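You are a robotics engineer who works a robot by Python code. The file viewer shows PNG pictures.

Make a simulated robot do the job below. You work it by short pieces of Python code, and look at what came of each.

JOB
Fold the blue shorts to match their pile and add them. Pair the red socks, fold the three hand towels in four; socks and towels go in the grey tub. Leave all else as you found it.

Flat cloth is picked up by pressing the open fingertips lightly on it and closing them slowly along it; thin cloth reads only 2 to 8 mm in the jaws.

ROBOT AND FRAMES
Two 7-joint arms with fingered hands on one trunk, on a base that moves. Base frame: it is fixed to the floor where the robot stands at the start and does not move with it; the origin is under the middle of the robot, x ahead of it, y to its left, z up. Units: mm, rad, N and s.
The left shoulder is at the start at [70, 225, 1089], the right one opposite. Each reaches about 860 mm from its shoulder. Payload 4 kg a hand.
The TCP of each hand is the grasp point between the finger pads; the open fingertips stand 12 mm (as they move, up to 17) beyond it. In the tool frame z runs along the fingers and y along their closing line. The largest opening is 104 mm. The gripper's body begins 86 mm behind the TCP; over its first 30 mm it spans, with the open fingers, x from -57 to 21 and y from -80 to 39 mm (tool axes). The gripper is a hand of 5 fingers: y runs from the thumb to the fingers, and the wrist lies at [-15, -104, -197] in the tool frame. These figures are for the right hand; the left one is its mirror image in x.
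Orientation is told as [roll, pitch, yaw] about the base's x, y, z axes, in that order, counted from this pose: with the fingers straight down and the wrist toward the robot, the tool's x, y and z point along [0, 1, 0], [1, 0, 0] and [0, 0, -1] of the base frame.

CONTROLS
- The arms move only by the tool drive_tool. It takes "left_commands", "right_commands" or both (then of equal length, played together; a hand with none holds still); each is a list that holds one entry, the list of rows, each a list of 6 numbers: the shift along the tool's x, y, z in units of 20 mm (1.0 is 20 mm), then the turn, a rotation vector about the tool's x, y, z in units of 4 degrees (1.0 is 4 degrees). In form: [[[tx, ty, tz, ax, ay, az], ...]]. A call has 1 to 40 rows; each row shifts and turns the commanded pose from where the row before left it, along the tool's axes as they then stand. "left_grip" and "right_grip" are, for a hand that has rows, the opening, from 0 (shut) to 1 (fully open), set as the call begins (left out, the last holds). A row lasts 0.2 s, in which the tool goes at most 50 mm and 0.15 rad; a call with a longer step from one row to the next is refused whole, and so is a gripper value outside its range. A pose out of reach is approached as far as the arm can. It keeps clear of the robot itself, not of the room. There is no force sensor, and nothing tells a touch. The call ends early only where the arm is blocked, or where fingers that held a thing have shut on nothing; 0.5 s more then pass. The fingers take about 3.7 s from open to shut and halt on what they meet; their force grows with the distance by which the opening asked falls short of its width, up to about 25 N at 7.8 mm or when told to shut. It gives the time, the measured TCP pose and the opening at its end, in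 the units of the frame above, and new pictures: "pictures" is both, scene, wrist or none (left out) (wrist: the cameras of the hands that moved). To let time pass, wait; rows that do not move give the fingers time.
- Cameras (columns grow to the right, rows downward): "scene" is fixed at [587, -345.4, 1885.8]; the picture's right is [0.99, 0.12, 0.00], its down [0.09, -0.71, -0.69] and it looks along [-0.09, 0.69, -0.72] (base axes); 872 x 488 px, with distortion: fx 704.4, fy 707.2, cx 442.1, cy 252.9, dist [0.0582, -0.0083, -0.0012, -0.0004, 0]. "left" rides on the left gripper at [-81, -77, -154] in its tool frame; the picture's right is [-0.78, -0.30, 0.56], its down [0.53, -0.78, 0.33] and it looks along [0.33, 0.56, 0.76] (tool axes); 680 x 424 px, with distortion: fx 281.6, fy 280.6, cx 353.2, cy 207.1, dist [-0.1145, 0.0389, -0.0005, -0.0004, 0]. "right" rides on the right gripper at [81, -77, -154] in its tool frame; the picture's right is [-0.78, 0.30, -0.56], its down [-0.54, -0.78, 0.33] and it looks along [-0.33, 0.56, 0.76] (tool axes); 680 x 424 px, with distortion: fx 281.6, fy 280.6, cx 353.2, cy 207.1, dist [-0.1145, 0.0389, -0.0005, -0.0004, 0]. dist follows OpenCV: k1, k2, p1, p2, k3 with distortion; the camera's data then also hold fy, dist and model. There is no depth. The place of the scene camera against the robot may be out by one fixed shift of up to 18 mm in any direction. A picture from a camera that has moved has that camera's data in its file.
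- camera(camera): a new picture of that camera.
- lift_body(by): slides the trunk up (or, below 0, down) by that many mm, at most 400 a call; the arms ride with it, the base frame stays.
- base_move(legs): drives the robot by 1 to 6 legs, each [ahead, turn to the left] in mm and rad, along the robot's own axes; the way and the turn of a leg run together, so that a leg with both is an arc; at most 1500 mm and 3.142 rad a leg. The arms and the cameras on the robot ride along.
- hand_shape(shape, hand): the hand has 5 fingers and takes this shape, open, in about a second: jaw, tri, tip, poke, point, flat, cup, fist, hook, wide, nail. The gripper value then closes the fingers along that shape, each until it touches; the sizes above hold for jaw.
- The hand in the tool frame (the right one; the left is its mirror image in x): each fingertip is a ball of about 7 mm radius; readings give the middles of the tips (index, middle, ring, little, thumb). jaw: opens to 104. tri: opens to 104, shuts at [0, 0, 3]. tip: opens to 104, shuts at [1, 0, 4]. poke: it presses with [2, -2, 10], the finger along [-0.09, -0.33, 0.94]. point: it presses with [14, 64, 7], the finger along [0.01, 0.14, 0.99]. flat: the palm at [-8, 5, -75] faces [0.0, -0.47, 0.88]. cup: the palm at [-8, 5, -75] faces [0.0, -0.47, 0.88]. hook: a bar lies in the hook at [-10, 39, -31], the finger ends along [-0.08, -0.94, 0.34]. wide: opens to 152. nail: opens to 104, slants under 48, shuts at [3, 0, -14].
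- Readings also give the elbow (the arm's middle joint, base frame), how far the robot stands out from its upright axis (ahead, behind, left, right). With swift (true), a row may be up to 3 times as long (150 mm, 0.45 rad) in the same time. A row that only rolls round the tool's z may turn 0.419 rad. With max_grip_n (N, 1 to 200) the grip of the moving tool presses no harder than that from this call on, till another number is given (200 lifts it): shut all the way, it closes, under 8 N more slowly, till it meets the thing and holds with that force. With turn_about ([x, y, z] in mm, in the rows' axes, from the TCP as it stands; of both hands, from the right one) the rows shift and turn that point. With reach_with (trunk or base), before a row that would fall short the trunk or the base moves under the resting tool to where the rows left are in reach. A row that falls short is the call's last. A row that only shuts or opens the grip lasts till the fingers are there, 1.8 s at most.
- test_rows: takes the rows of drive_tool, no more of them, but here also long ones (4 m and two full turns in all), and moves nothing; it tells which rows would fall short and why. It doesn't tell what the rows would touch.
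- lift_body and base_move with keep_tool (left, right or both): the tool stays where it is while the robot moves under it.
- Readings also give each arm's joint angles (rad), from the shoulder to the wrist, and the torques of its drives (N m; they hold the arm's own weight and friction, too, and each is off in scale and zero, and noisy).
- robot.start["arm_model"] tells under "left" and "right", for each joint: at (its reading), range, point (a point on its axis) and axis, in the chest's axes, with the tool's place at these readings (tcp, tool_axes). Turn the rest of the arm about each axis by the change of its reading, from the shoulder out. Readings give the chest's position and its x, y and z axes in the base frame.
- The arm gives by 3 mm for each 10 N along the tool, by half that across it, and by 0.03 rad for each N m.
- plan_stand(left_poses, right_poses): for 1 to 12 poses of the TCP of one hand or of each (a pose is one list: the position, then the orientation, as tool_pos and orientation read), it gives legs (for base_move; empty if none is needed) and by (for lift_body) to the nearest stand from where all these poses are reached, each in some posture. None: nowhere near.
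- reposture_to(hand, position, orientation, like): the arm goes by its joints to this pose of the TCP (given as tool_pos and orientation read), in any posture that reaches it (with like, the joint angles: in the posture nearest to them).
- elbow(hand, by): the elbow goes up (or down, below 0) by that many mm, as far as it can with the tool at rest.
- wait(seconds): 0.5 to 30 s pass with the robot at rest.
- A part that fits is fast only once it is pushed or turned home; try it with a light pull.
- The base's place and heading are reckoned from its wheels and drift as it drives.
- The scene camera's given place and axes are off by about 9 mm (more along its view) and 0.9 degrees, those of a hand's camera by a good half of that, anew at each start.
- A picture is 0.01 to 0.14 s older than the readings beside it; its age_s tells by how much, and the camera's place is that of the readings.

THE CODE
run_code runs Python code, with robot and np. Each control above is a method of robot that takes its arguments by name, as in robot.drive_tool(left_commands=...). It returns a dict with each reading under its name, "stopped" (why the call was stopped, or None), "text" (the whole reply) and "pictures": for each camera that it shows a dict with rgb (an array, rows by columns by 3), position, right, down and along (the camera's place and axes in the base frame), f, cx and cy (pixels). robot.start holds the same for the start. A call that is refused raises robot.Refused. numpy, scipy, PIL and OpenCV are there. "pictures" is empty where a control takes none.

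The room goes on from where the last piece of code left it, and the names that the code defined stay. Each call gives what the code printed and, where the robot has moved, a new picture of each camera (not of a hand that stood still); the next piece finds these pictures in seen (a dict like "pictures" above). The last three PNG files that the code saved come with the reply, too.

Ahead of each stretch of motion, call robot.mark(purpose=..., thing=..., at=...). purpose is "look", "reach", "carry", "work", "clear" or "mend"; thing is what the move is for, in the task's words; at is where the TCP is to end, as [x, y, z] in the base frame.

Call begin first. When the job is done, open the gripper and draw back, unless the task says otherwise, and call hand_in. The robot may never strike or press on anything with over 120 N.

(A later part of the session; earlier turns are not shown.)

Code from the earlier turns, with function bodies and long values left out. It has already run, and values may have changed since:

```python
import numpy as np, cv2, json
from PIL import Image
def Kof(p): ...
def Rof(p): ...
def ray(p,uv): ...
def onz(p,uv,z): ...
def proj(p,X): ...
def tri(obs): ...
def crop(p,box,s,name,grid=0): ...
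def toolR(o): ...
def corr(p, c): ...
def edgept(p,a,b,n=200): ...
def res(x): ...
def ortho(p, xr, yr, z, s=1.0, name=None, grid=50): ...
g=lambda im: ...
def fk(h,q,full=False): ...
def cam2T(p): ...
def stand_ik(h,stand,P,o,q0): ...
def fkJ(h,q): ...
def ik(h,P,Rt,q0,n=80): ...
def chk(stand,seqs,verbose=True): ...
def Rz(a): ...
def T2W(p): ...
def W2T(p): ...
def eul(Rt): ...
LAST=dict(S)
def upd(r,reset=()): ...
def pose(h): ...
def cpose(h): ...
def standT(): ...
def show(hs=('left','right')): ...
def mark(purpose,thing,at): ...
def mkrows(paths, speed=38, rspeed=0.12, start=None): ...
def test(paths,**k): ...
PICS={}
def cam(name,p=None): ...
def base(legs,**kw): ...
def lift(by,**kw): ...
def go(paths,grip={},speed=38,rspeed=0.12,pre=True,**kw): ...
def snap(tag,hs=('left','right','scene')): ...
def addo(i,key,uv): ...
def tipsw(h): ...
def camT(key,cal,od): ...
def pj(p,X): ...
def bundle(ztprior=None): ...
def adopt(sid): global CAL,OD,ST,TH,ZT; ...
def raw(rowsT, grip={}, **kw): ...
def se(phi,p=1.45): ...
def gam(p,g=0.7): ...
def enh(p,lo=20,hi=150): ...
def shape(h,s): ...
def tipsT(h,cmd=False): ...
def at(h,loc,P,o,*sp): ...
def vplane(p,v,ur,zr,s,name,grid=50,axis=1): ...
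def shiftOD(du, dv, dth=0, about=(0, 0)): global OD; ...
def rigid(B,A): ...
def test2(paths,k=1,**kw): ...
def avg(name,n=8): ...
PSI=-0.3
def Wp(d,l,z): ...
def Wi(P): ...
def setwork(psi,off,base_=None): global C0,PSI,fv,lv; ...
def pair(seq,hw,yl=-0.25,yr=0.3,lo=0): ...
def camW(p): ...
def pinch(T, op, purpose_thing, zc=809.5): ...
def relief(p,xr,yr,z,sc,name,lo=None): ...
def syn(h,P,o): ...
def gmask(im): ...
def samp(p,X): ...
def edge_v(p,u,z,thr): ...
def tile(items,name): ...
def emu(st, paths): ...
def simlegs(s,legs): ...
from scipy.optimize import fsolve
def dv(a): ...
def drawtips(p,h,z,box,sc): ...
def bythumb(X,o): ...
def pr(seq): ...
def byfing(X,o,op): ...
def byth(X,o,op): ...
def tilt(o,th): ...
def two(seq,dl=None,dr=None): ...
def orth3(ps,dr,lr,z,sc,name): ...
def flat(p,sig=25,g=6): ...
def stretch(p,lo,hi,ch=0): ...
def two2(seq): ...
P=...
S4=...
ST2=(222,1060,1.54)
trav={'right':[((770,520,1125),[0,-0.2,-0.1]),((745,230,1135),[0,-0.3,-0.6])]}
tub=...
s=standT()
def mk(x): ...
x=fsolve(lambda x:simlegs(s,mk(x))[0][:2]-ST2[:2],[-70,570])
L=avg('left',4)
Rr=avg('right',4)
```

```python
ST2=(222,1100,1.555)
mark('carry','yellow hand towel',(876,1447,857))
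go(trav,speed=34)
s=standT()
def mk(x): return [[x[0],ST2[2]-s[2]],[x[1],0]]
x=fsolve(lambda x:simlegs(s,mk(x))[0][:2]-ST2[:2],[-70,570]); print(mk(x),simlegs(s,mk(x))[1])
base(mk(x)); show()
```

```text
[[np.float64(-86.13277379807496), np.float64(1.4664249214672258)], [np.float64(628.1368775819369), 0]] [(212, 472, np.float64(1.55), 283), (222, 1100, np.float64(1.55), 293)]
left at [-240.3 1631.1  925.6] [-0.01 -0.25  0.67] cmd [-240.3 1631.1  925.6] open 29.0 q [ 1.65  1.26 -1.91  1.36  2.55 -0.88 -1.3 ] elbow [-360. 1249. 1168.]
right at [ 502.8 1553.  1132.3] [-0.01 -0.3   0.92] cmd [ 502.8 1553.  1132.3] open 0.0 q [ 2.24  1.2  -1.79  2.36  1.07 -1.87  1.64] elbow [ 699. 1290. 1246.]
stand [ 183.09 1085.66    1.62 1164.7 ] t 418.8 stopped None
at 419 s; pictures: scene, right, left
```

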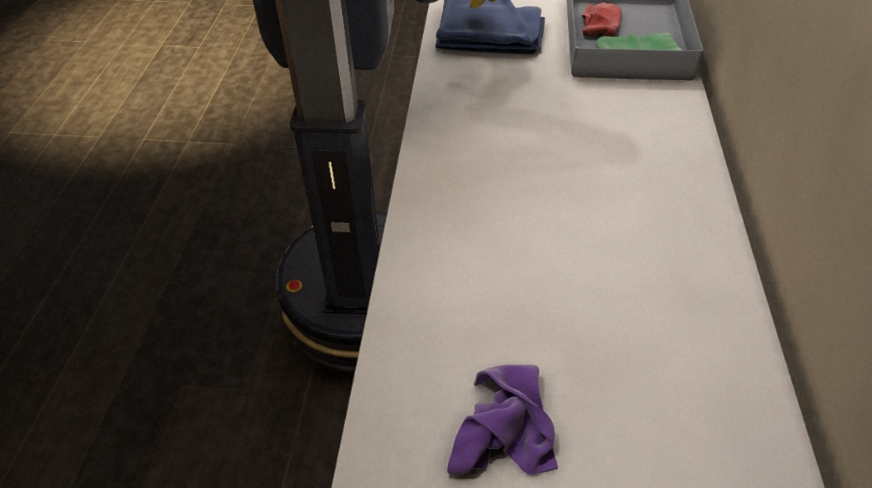

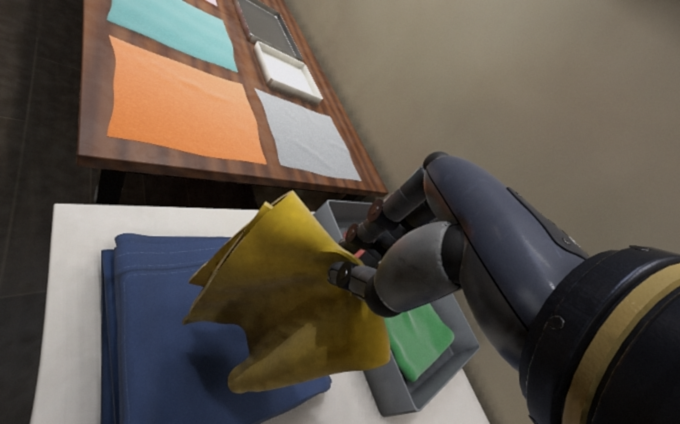

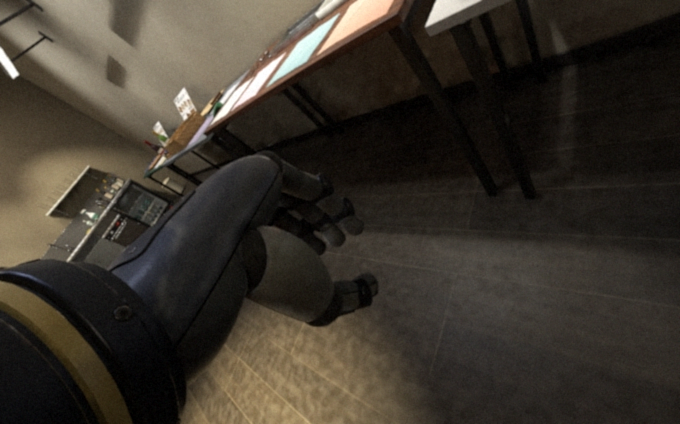

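```python
Rr=avg('right',6); S5=avg('scene',8); PICS['y9']={'right':Rr,'scene':S5}
im=np.array(Rr['rgb']).copy(); im=cv2.resize(im,None,fx=2.4,fy=2.4,interpolation=cv2.INTER_CUBIC)
def line3(im,p,A,B,sc,col=(255,0,0)):
    pts=np.array([(pj(p,np.array(A)+(np.array(B,float)-A)*t)+.5)*sc for t in np.linspace(0,1,30)]).astype(np.int32); cv2.polylines(im,[pts],False,col,1)
def overlay(p,sc=2.4):
    im=cv2.resize(np.ascontiguousarray(p['rgb']),None,fx=sc,fy=sc,interpolation=cv2.INTER_CUBIC)
    for A,B in [((348,1400,799),(348,1797,799)),((348,1797,799),(1128,1797,799)),((784,1338,886),(1107,1338,886)),((1107,1338,886),(1107,1772,886)),((1107,1772,886),(784,1772,886)),((784,1772,886),(784,1338,886))]: line3(im,p,A,B,sc)
    return im
Image.fromarray(overlay(Rr)).save('a.png')
print(onz(Rr,(54,204),799))
test2({'right':tub})
crop(gam(S5,0.8),(550,0,720,90),8,'b.png',10)
```

```text
[ 342.05 1807.01  799.  ]
25 rows: every row is in reach
at 422 s; pictures: scene, a.png, b.png
```

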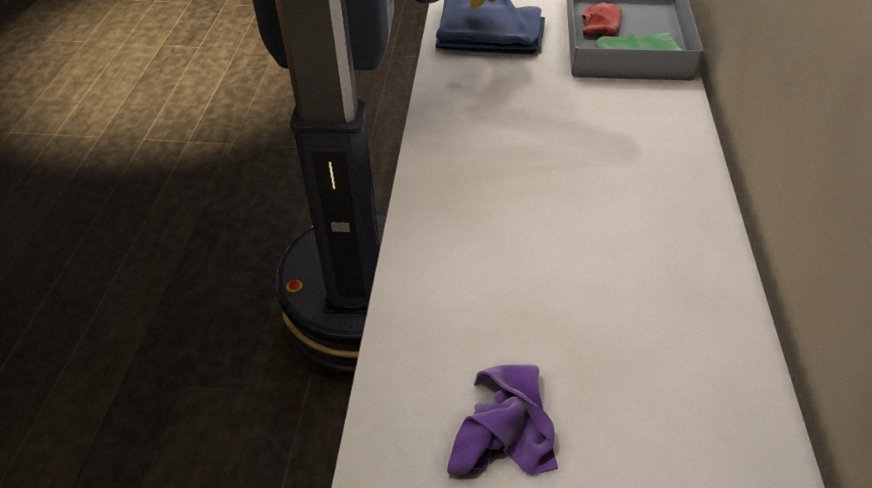

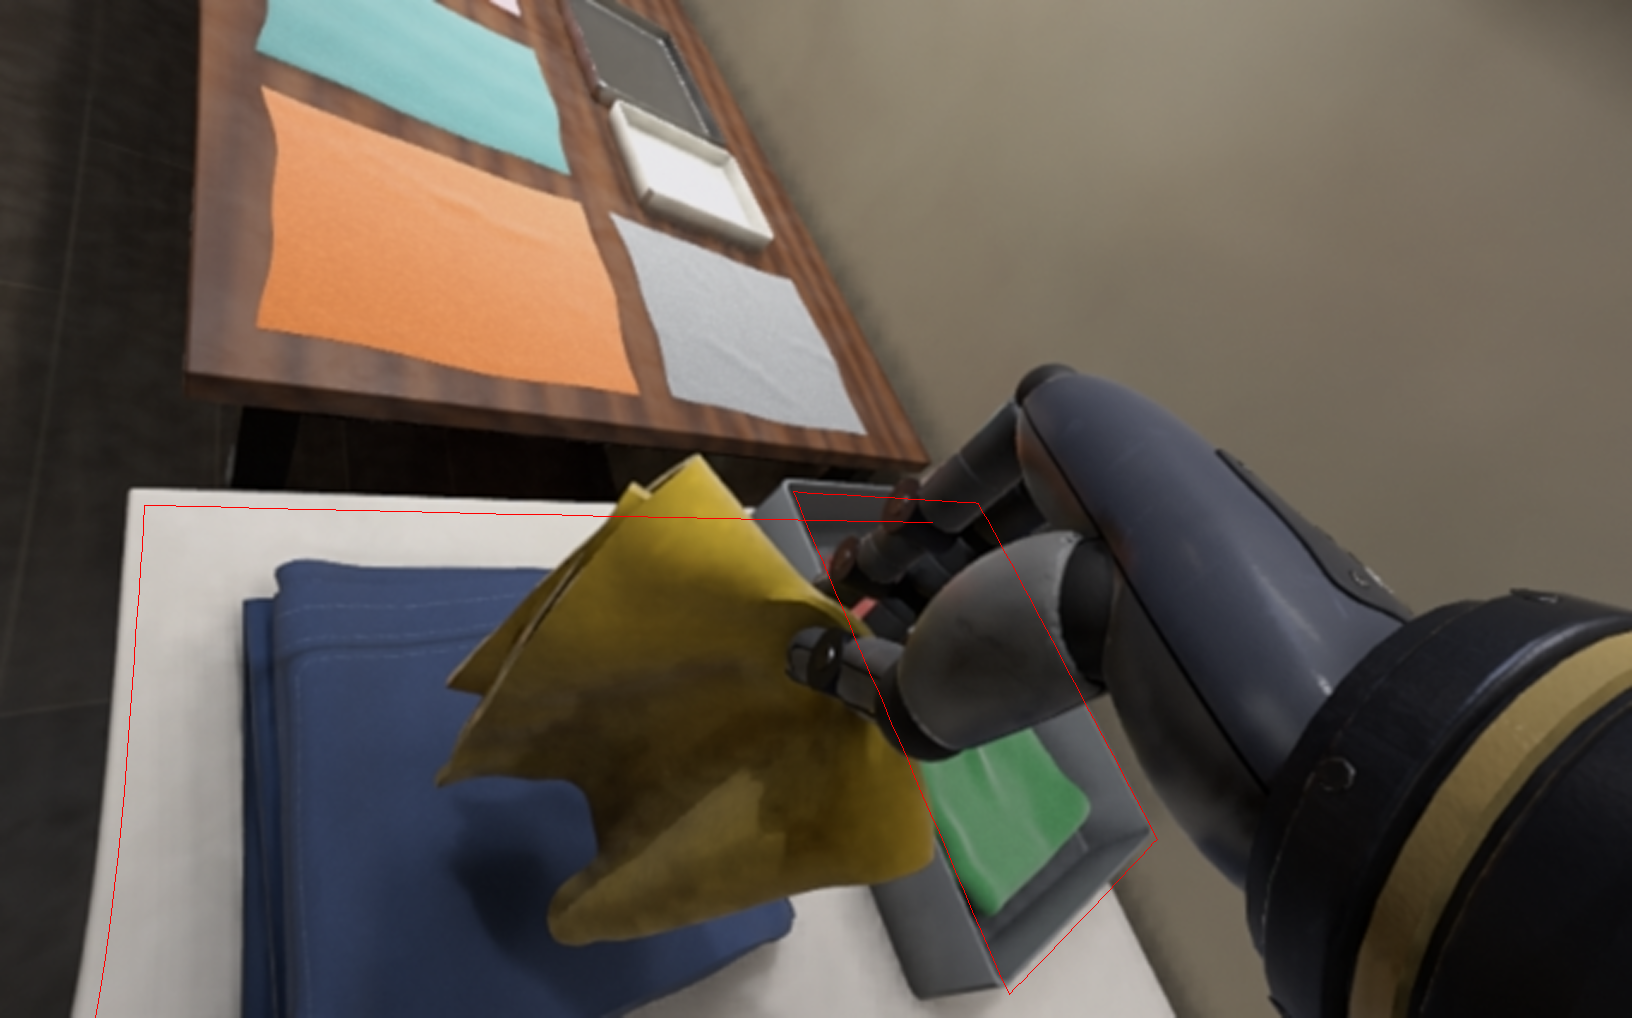

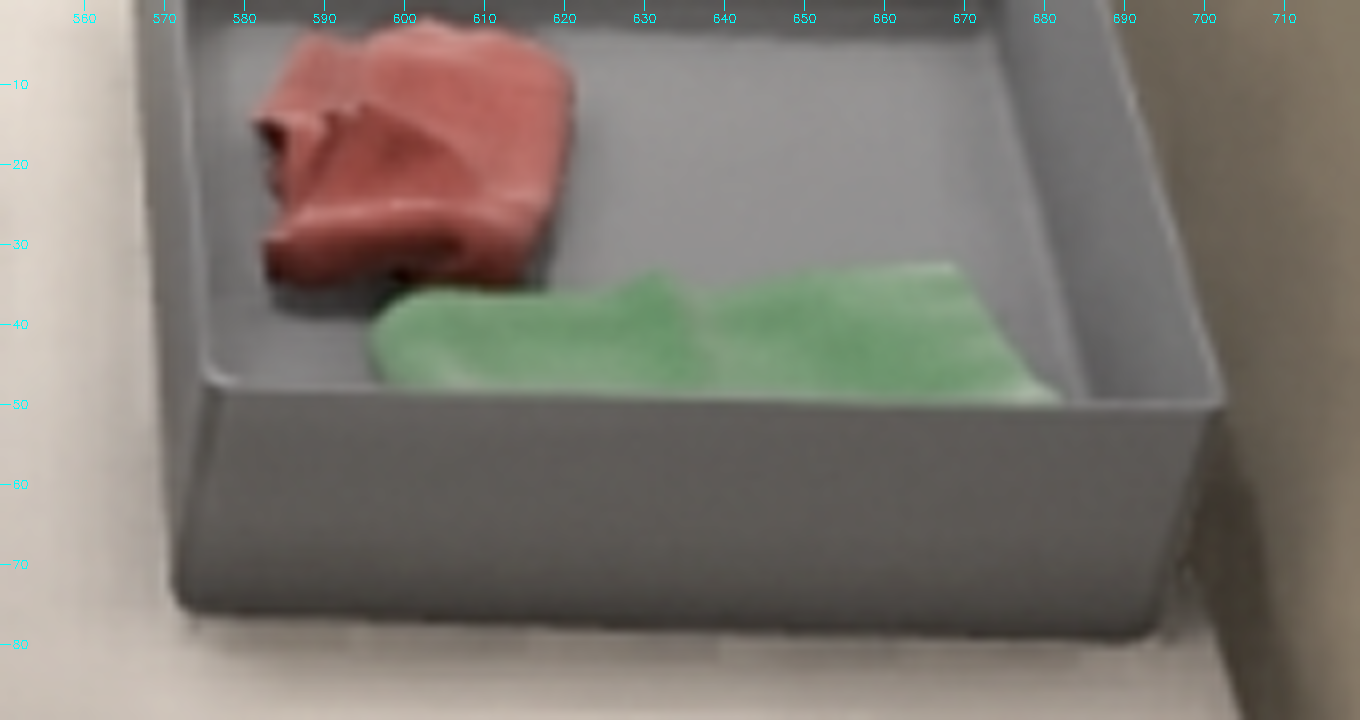

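```python
shiftOD(-5,7.5)
P={'right':[((700,1490,1135),[0,-0.35,0.55]),((900,1455,1130),[0,-0.45,0.15]),((1045,1450,1100),[0,-0.5,0],20)]}
if test2(P):
    mark('carry','yellow hand towel',(876,1450,857))
    go(P,speed=32); show(('right',))
    S5=avg('scene',2); S5=avg('scene',6); Rr=avg('right',5); PICS['y10']={'right':Rr,'scene':S5}
    Image.fromarray(overlay(gam(Rr,0.8))).save('a.png'); crop(gam(S5,0.8),(560,0,730,90),8,'b.png',10)
```

```text
19 rows: every row is in reach
right at [1045.9 1447.8 1100.4] [ 0.  -0.5 -0. ] cmd [1045. 1450. 1100.] open 0.0 q [ 2.15  1.7  -1.86  1.31  0.36 -1.38  1.18] elbow [ 739. 1157. 1147.]
stand [ 188.09 1078.16    1.62 1164.  ] t 426.7 stopped None
at 428 s; pictures: scene, right, a.png, b.png
```

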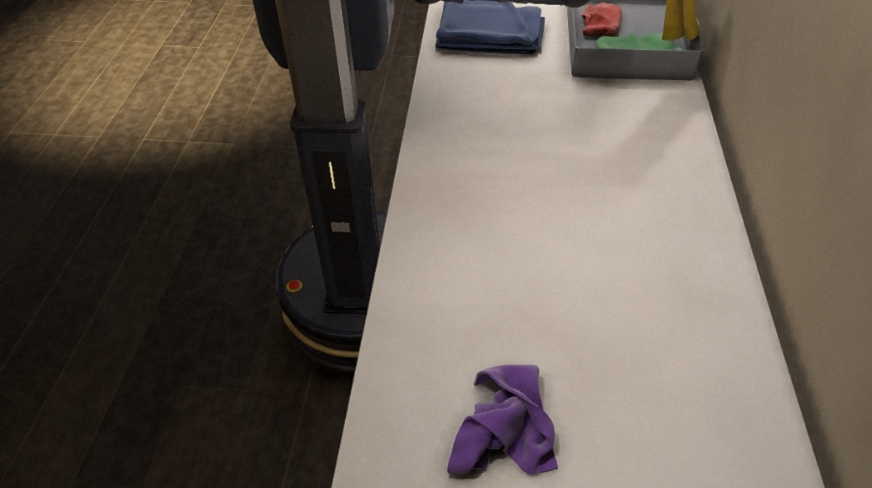

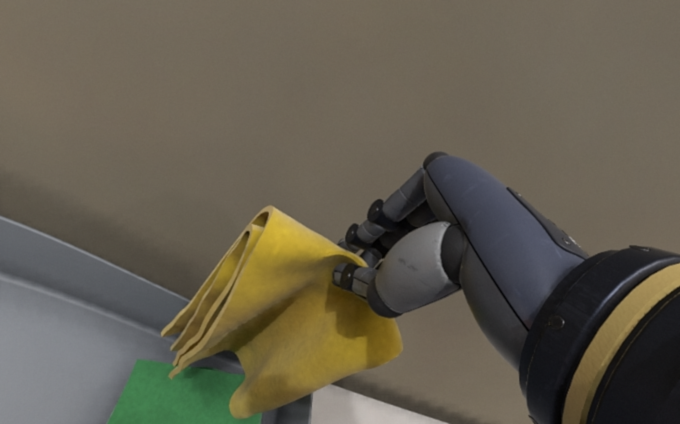

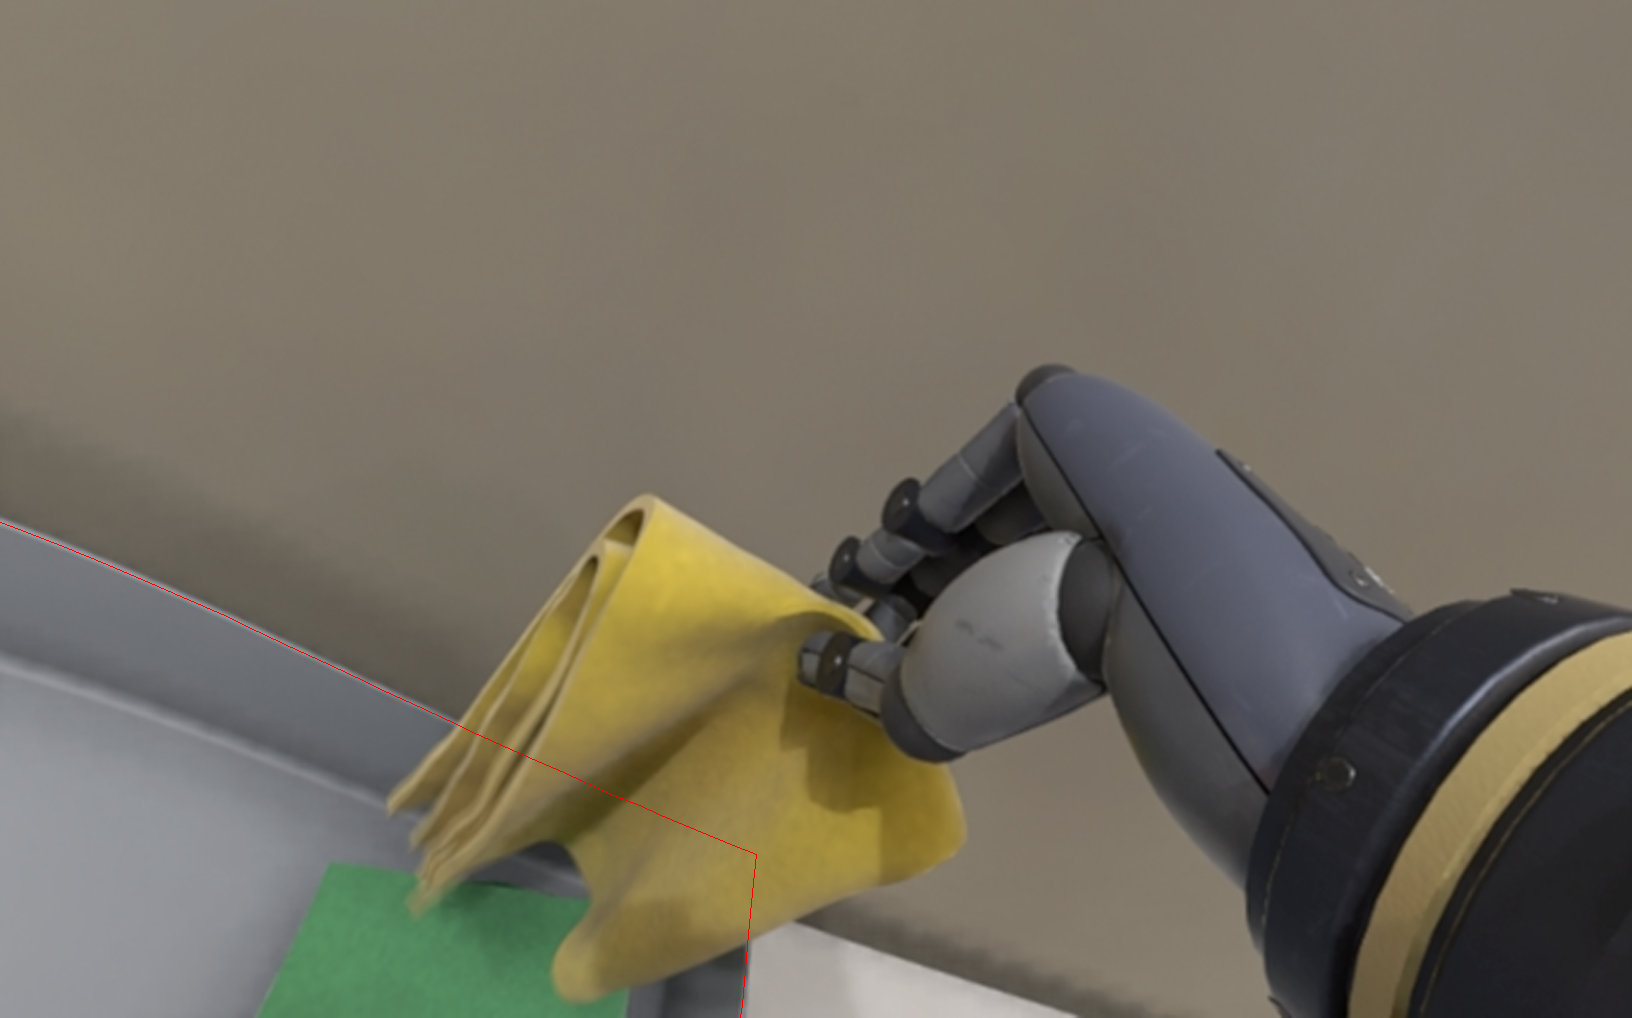

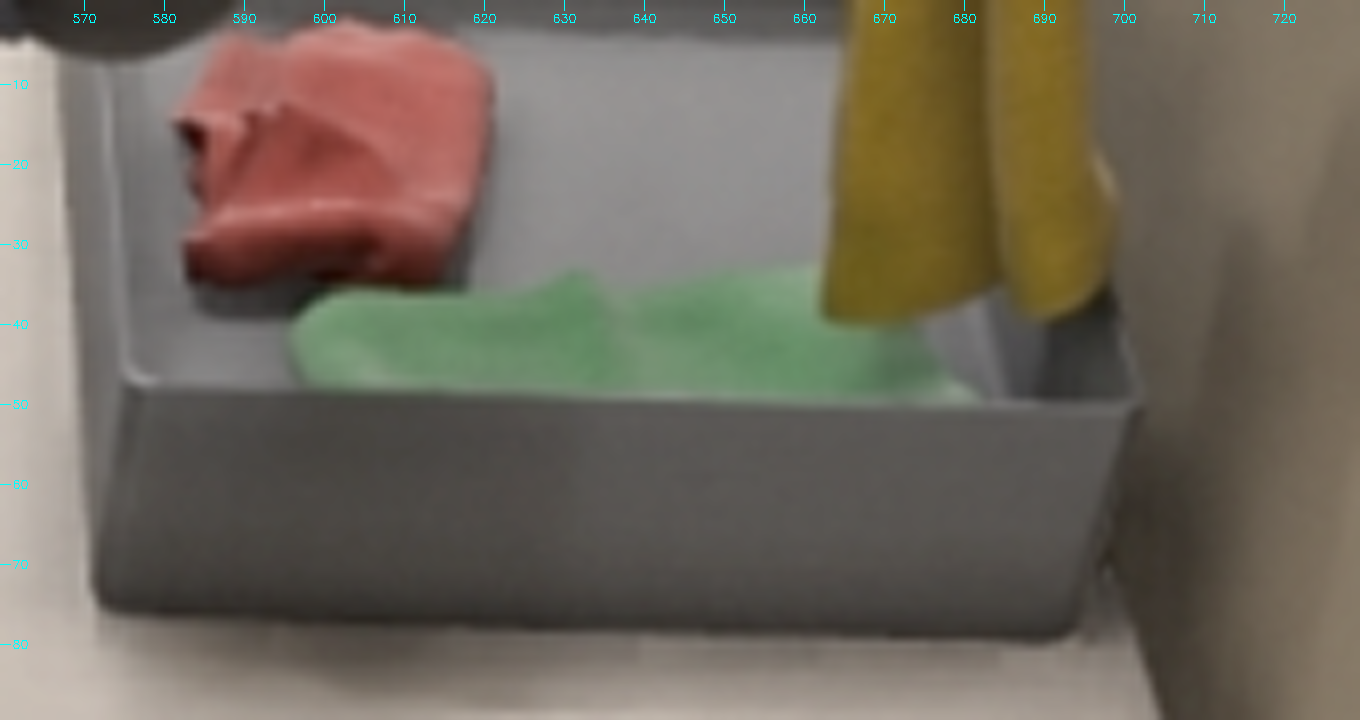

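```python
print('thumb-side loop end',tri([(Rr,(238,414)),(S5,(665,39.5))]))
for nm,uv in dict(c1=(162,335),c2=(171,351),c4=(170,379),mid=(230,351),loop=(232,408)).items():
    print(nm,onz(Rr,uv,895).round(),onz(Rr,uv,905).round())
print('far loop',onz(S5,(690,39),895).round(),onz(S5,(699,25),895).round(),onz(S5,(699,25),910).round())
print('green corner',onz(Rr,(137,360),830).round(),tri([(Rr,(137,360)),(PICS['y9']['scene'],(669,32.5))]))
```

```text
thumb-side loop end (array([1022.67, 1414.8 ,  870.03]), [2.739736060315363, 2.739736060315466])
c1 [1055. 1521.  895.] [1050. 1522.  905.]
c2 [1044. 1507.  895.] [1039. 1507.  905.]
c4 [1021. 1496.  895.] [1017. 1497.  905.]
mid [1066. 1452.  895.] [1060. 1454.  905.]
loop [1014. 1432.  895.] [1010. 1435.  905.]
far loop [1080. 1377.  895.] [1114. 1451.  895.] [1106. 1424.  910.]
green corner [1054. 1528.  830.] (array([1057.44, 1527.81,  828.41]), [2.122834162580192, 2.122834162580144])
at 428 s; pictures: none, as the robot has not moved
```

```python
V=1462
A=[((1026,1458,1085),[0,-.5,0],14),((1030,V,1062),[0,-.55,0],12),((1074,V,1056),[0,-.65,0],14),((1070,V,1040),[0,-.65,0],10),((1036,V,1018),[0,-.62,0],14),((985,V,975),[0,-.56,0],18)]
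B=[((930,V,922),[0,-.48,0],18),((885,V,876),[0,-.3,0],16),((866,V,861),[0,-.2,0],10)]
if test2({'right':A+B}):
    go({'right':A}); show(('right',))
    S5=avg('scene',6); Rr=avg('right',5); PICS['y11']={'right':Rr,'scene':S5}
    crop(gam(Rr,0.75),(100,130,460,424),3.5,'a.png',20); crop(gam(S5,0.8),(560,0,730,90),8,'b.png',10)
```

```text
27 rows: every row is in reach
right at [ 984.7 1460.3  975.7] [ 0.   -0.56  0.  ] cmd [ 985. 1462.  975.] open 0.0 q [ 2.01  1.74 -2.17  1.56  0.27 -1.41  1.68] elbow [ 737. 1143. 1138.]
stand [ 188.09 1078.26    1.62 1164.9 ] t 432.1 stopped None
at 432 s; pictures: scene, right, a.png, b.png
```

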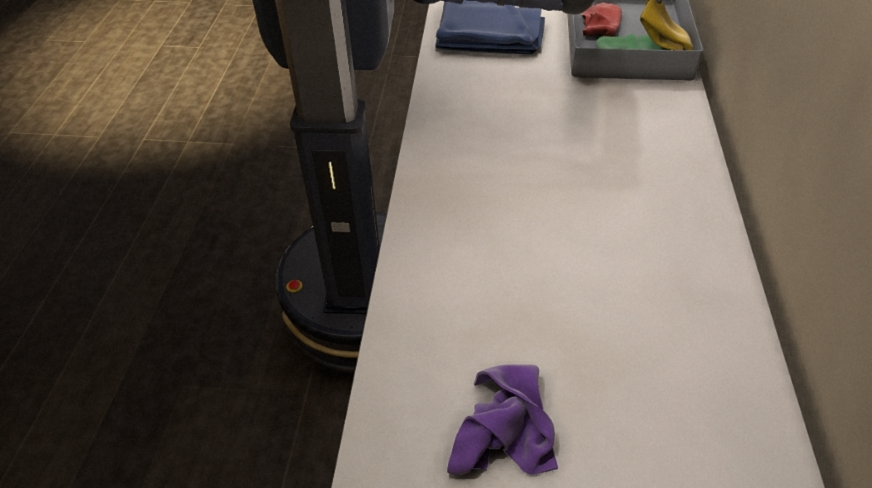

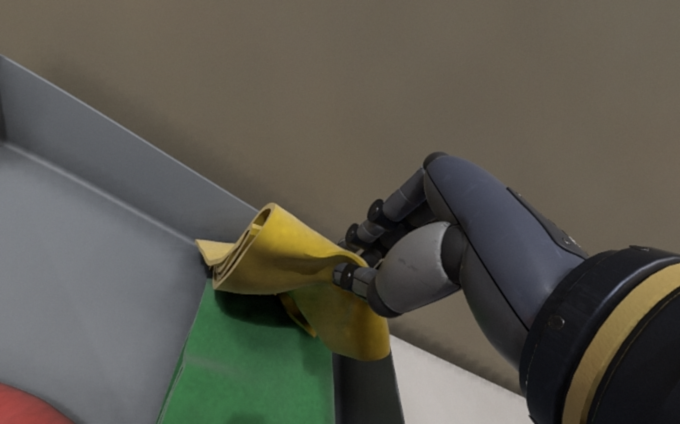

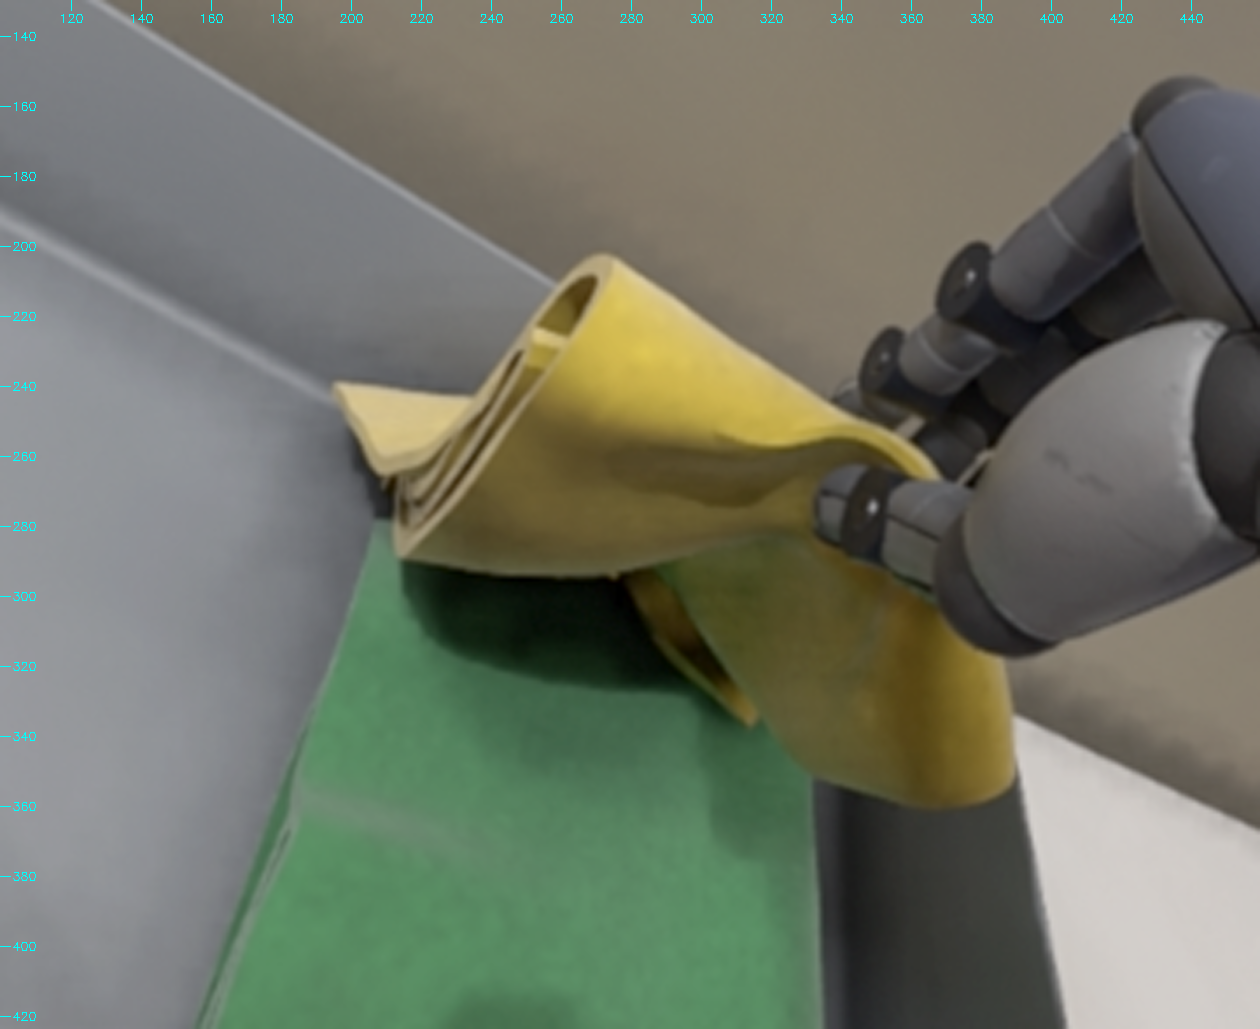

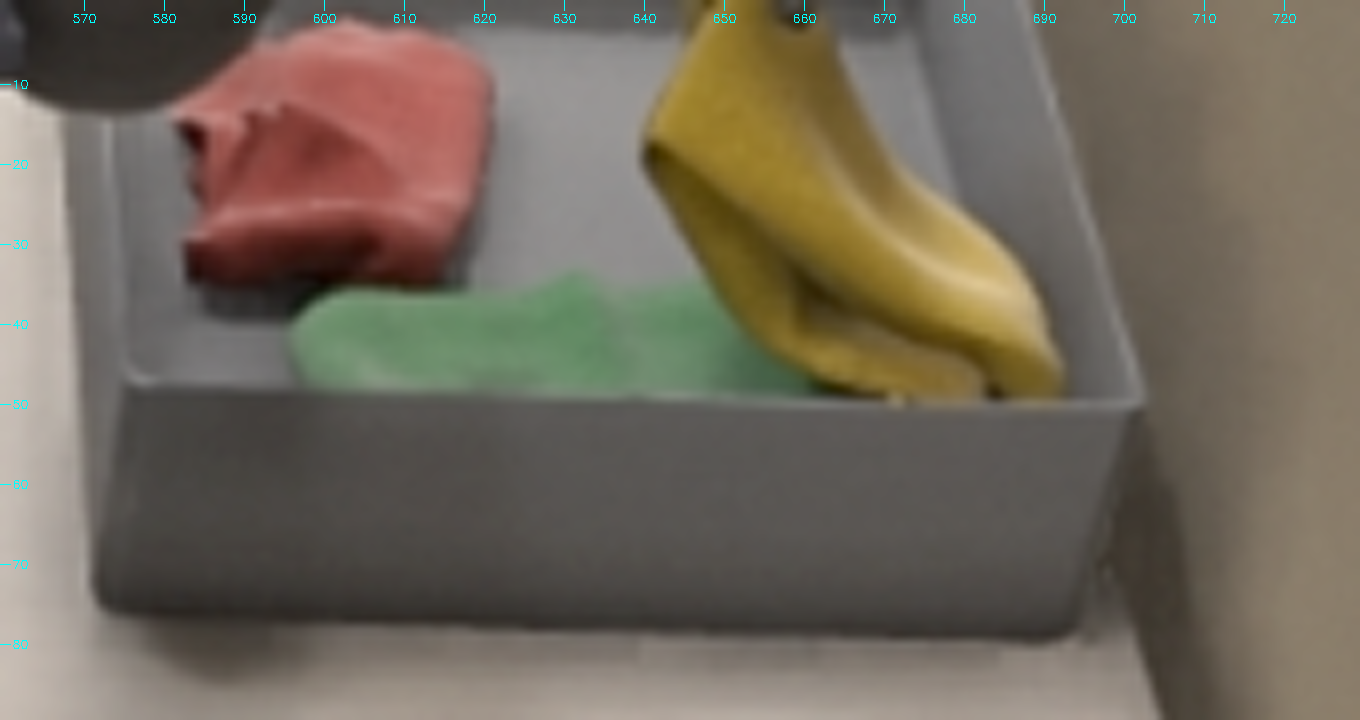

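```python
Rr=avg('right',12)
crop(gam(Rr,0.5),(240,265,350,365),10,'a.png',10)
for uv in [(314,335),(290,313),(279,295)]: print(uv,onz(Rr,uv,835).round(),onz(Rr,uv,848).round())
print(tri([(Rr,(314,335)),(S5,(671.5,49))]), Rr['position'])
print('top corner',onz(Rr,(195,239),850).round(),onz(Rr,(195,239),865).round())
```

```text
(314, 335) [1031. 1398.  835.] [1019. 1406.  848.]
(290, 313) [1045. 1431.  835.] [1033. 1437.  848.]
(279, 295) [1062. 1448.  835.] [1049. 1454.  848.]
(array([1037.02, 1400.83,  844.02]), [10.741934101633264, 10.741934101633163]) [ 829.48 1544.15 1064.7 ]
top corner [1062. 1556.  850.] [1046. 1556.  865.]
at 432 s; pictures: a.png
```

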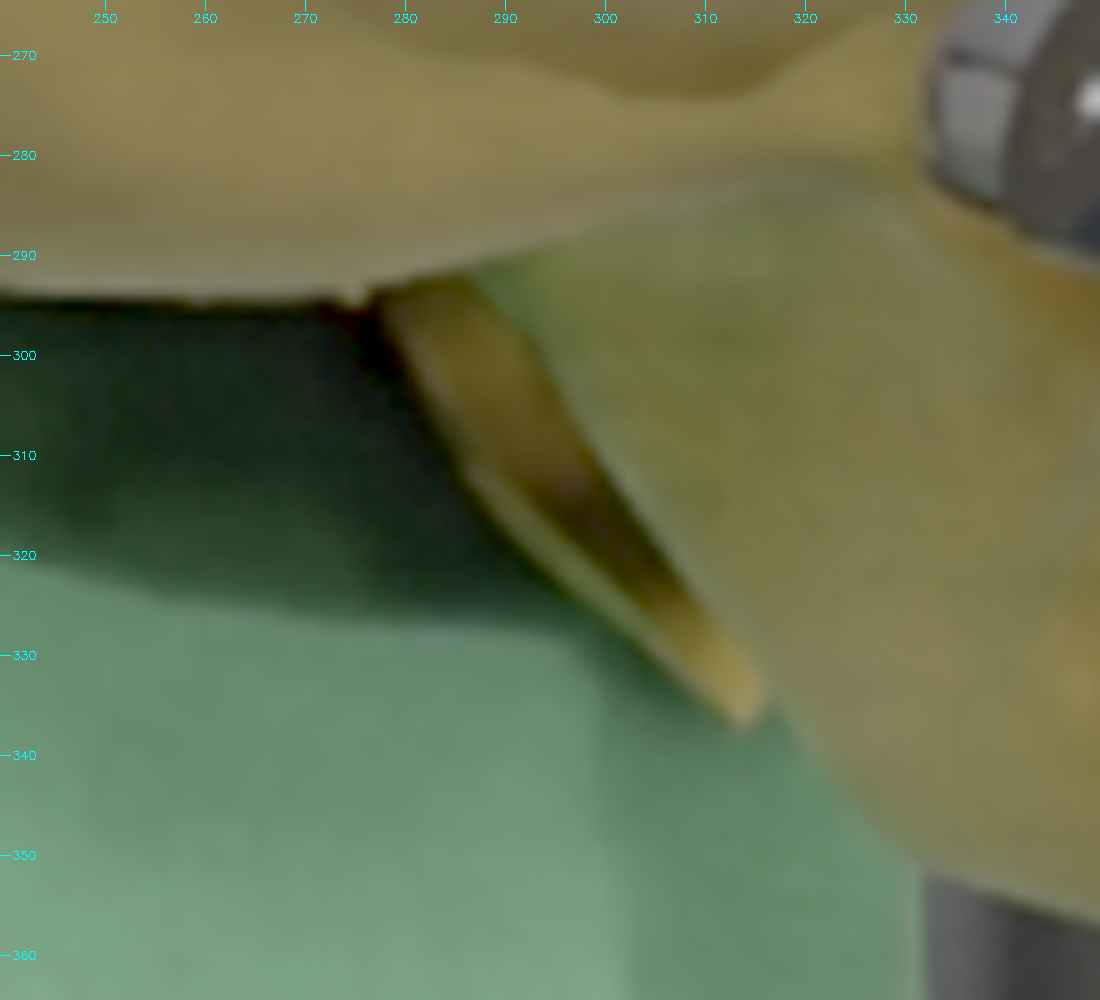

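```python
A=[((925,V,970),[0,-.52,0],18),((866,V,958),[0,-.45,0],14)]
B=[((845,V,925),[0,-.3,0],12),((834,V,885),[0,-.15,0],10)]
if test2({'right':A+B}):
    go({'right':A}); show(('right',))
    S5=avg('scene',6); Rr=avg('right',8); PICS['y12']={'right':Rr,'scene':S5}
    crop(gam(Rr,0.6),(150,110,460,400),3.8,'a.png',20); crop(gam(S5,0.8),(560,0,730,90),8,'b.png',10)
```

```text
16 rows: every row is in reach
right at [ 866.6 1460.   958.7] [-0.   -0.45  0.  ] cmd [ 866. 1462.  958.] open 0.0 q [ 1.98  1.74 -2.15  1.9   0.39 -1.71  1.81] elbow [ 738. 1142. 1138.]
stand [ 188.09 1078.16    1.62 1164.  ] t 434.5 stopped None
at 435 s; pictures: scene, right, a.png, b.png
```

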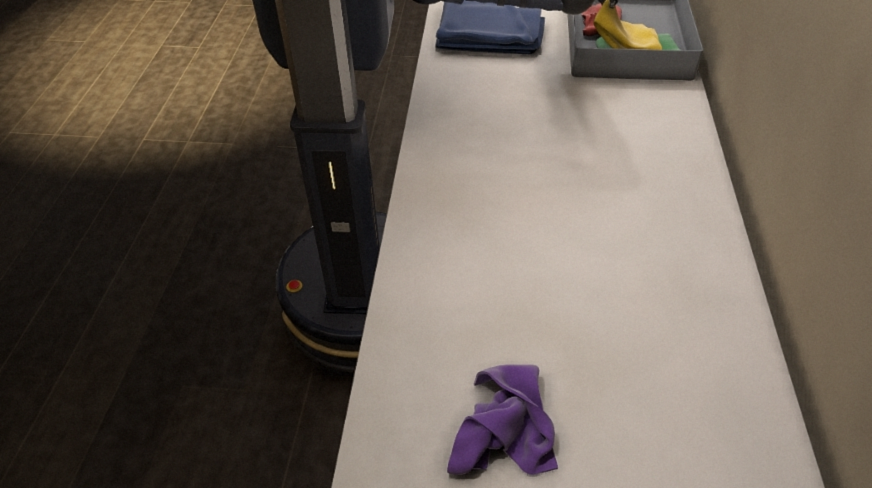

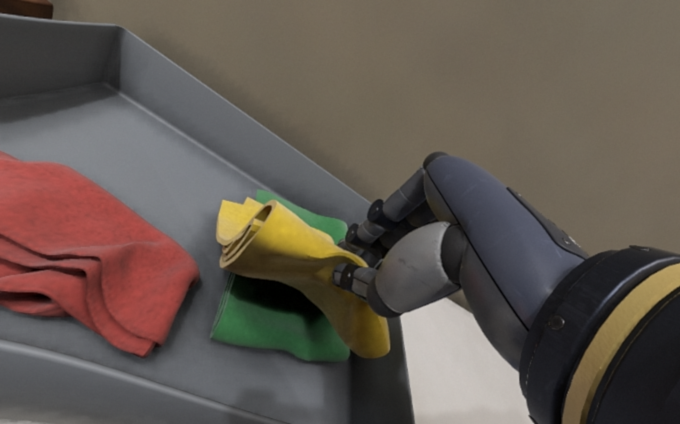

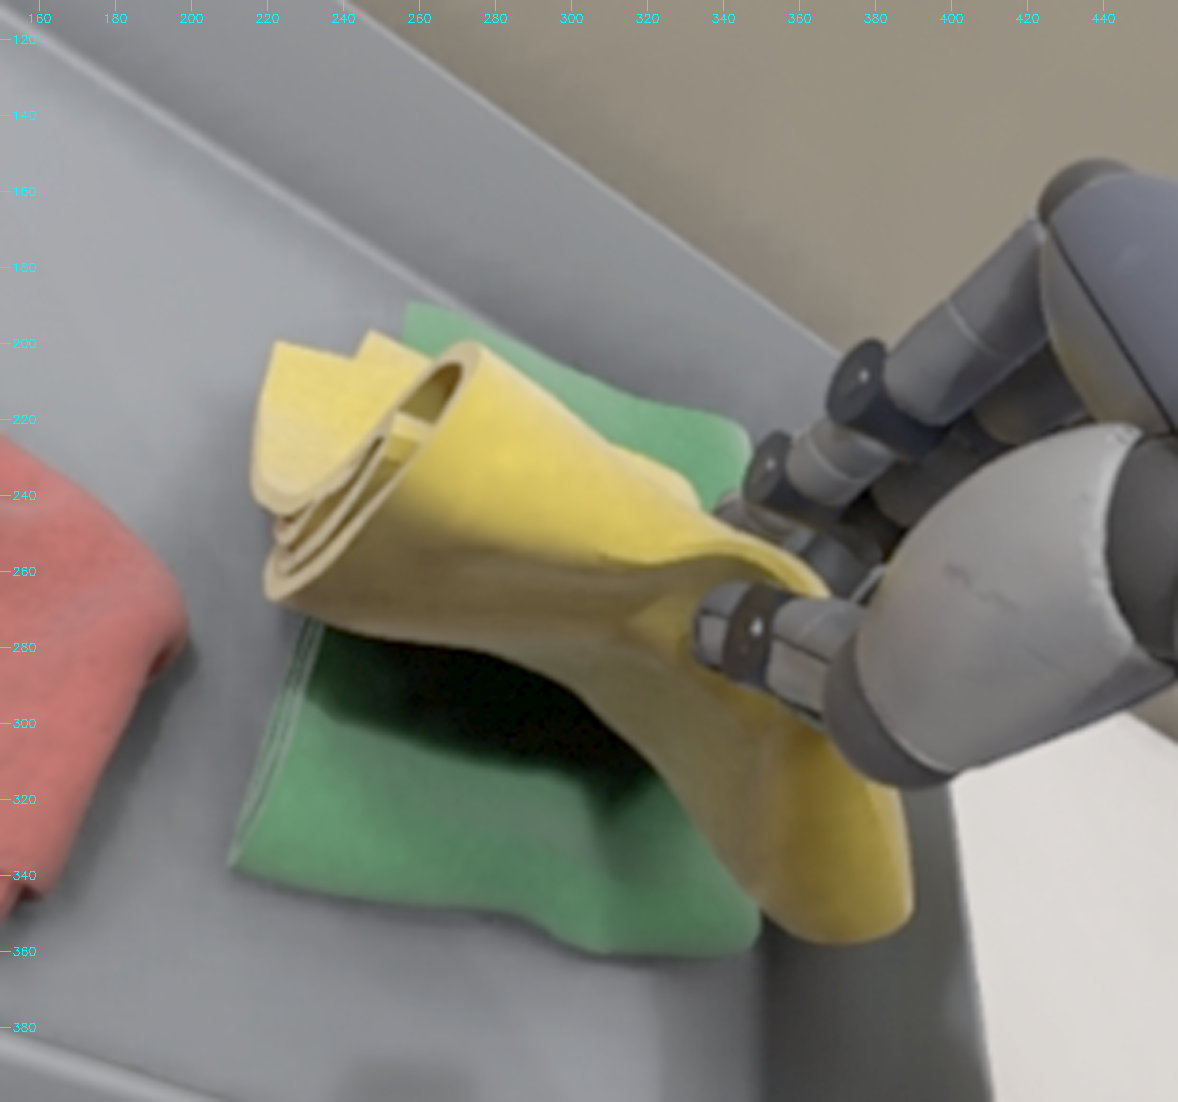

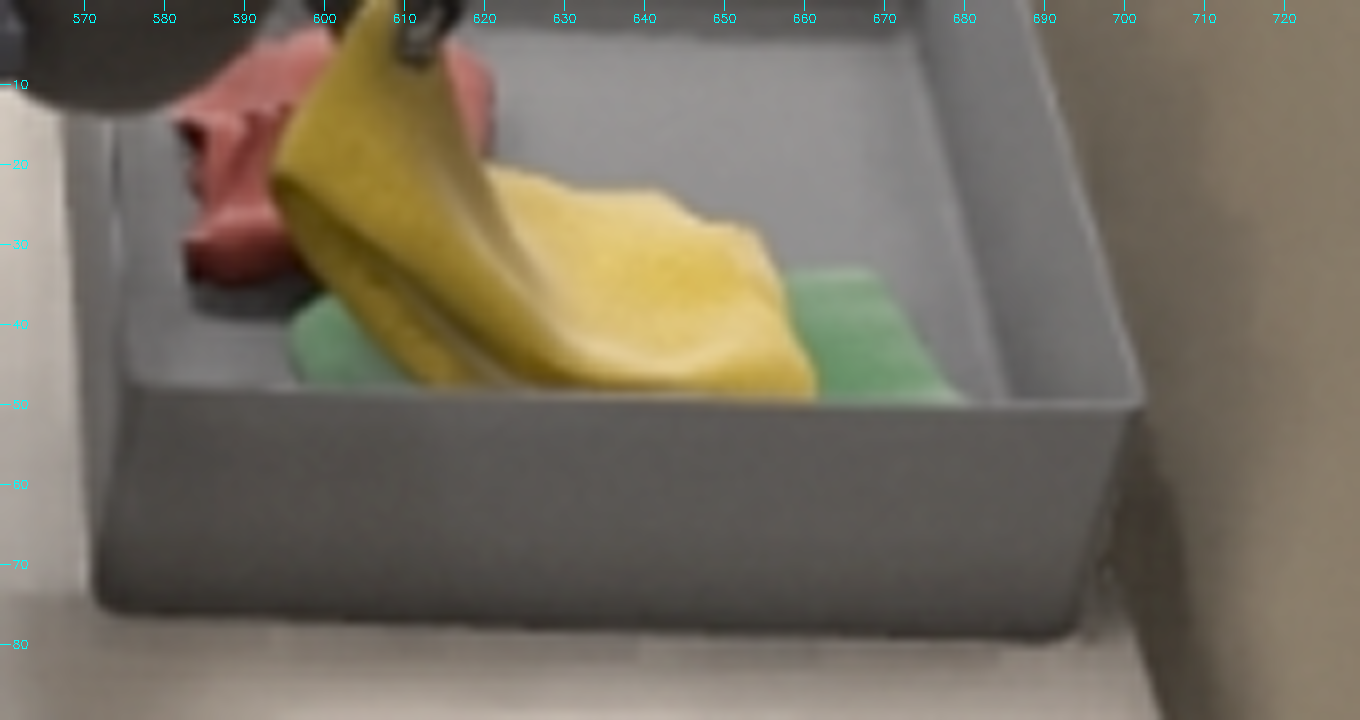

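```python
S5=avg('scene',20); Rr=avg('right',12)
tile([(gam(S5,0.9),(605,10,685,56),12),(gam(Rr,0.8),(205,180,355,270),6)],'a.png')
for nm,ob in dict(c1=[(Rr,(222,200)),(S5,(641.5,23.3))],c2=[(Rr,(247.5,197)),(S5,(653,28))],loop=[(Rr,(331,236)),(S5,(660.5,45))]).items():
    X,e=tri(ob); print(nm,X.round(),np.round(e,1))
```

```text
c1 [ 984. 1556.  841.] [0.7 0.7]
c2 [1014. 1534.  840.] [1. 1.]
loop [1018. 1415.  855.] [0.8 0.8]
at 435 s; pictures: a.png
```

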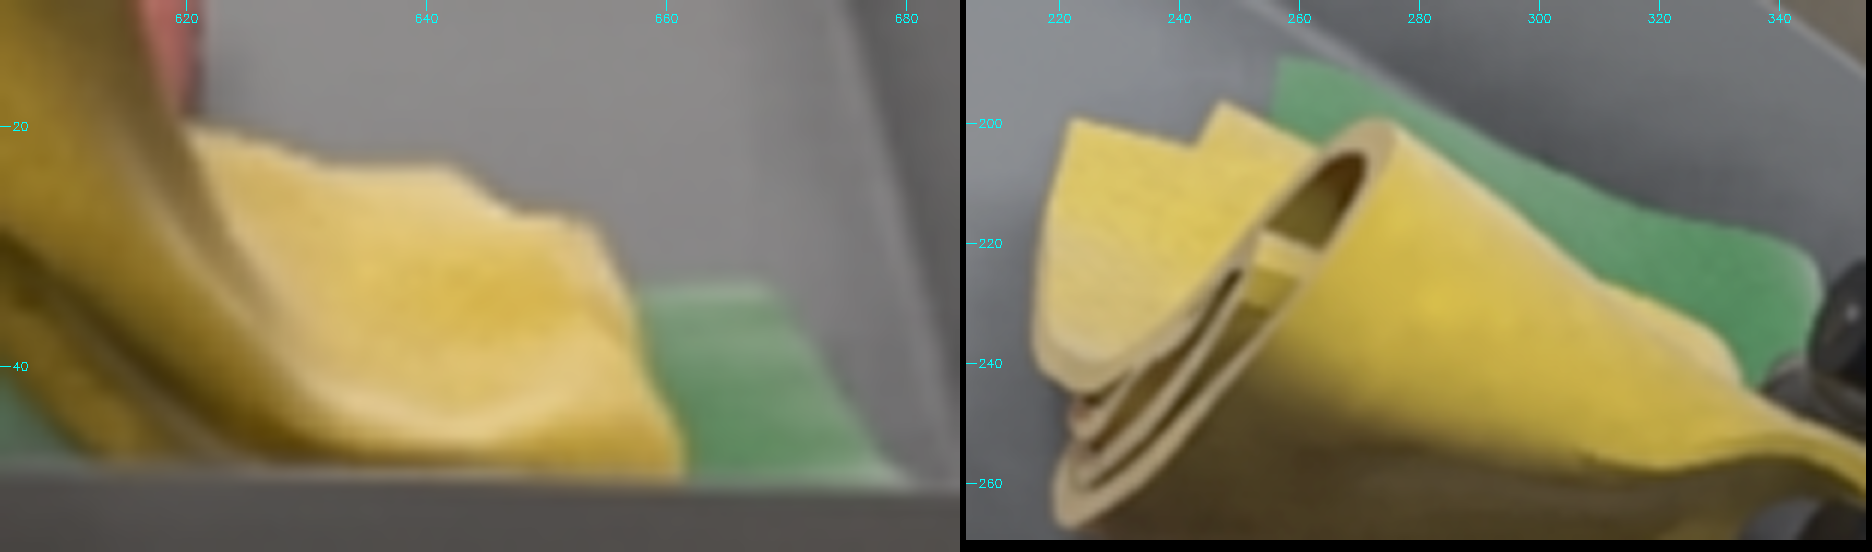

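```python
B=[((848,V-2,922),[0,-.33,0],12),((840,V-4,895),[0,-.22,0],10),((840,V-4,878),[0,-.17,0],8)]
go({'right':B}); show(('right',))
S5=avg('scene',10); Rr=avg('right',8); PICS['y13']={'right':Rr,'scene':S5}
crop(gam(Rr,0.6),(150,110,460,400),3.8,'a.png',20); crop(gam(S5,0.8),(560,0,730,90),8,'b.png',10)
```

```text
right at [ 840.5 1456.1  878.5] [-0.   -0.17  0.  ] cmd [ 840. 1458.  878.] open 0.0 q [ 1.85  1.72 -2.15  1.83  0.65 -1.5   1.9 ] elbow [ 738. 1146. 1145.]
stand [ 188.09 1078.16    1.62 1164.1 ] t 437.1 stopped None
at 437 s; pictures: scene, right, a.png, b.png
```

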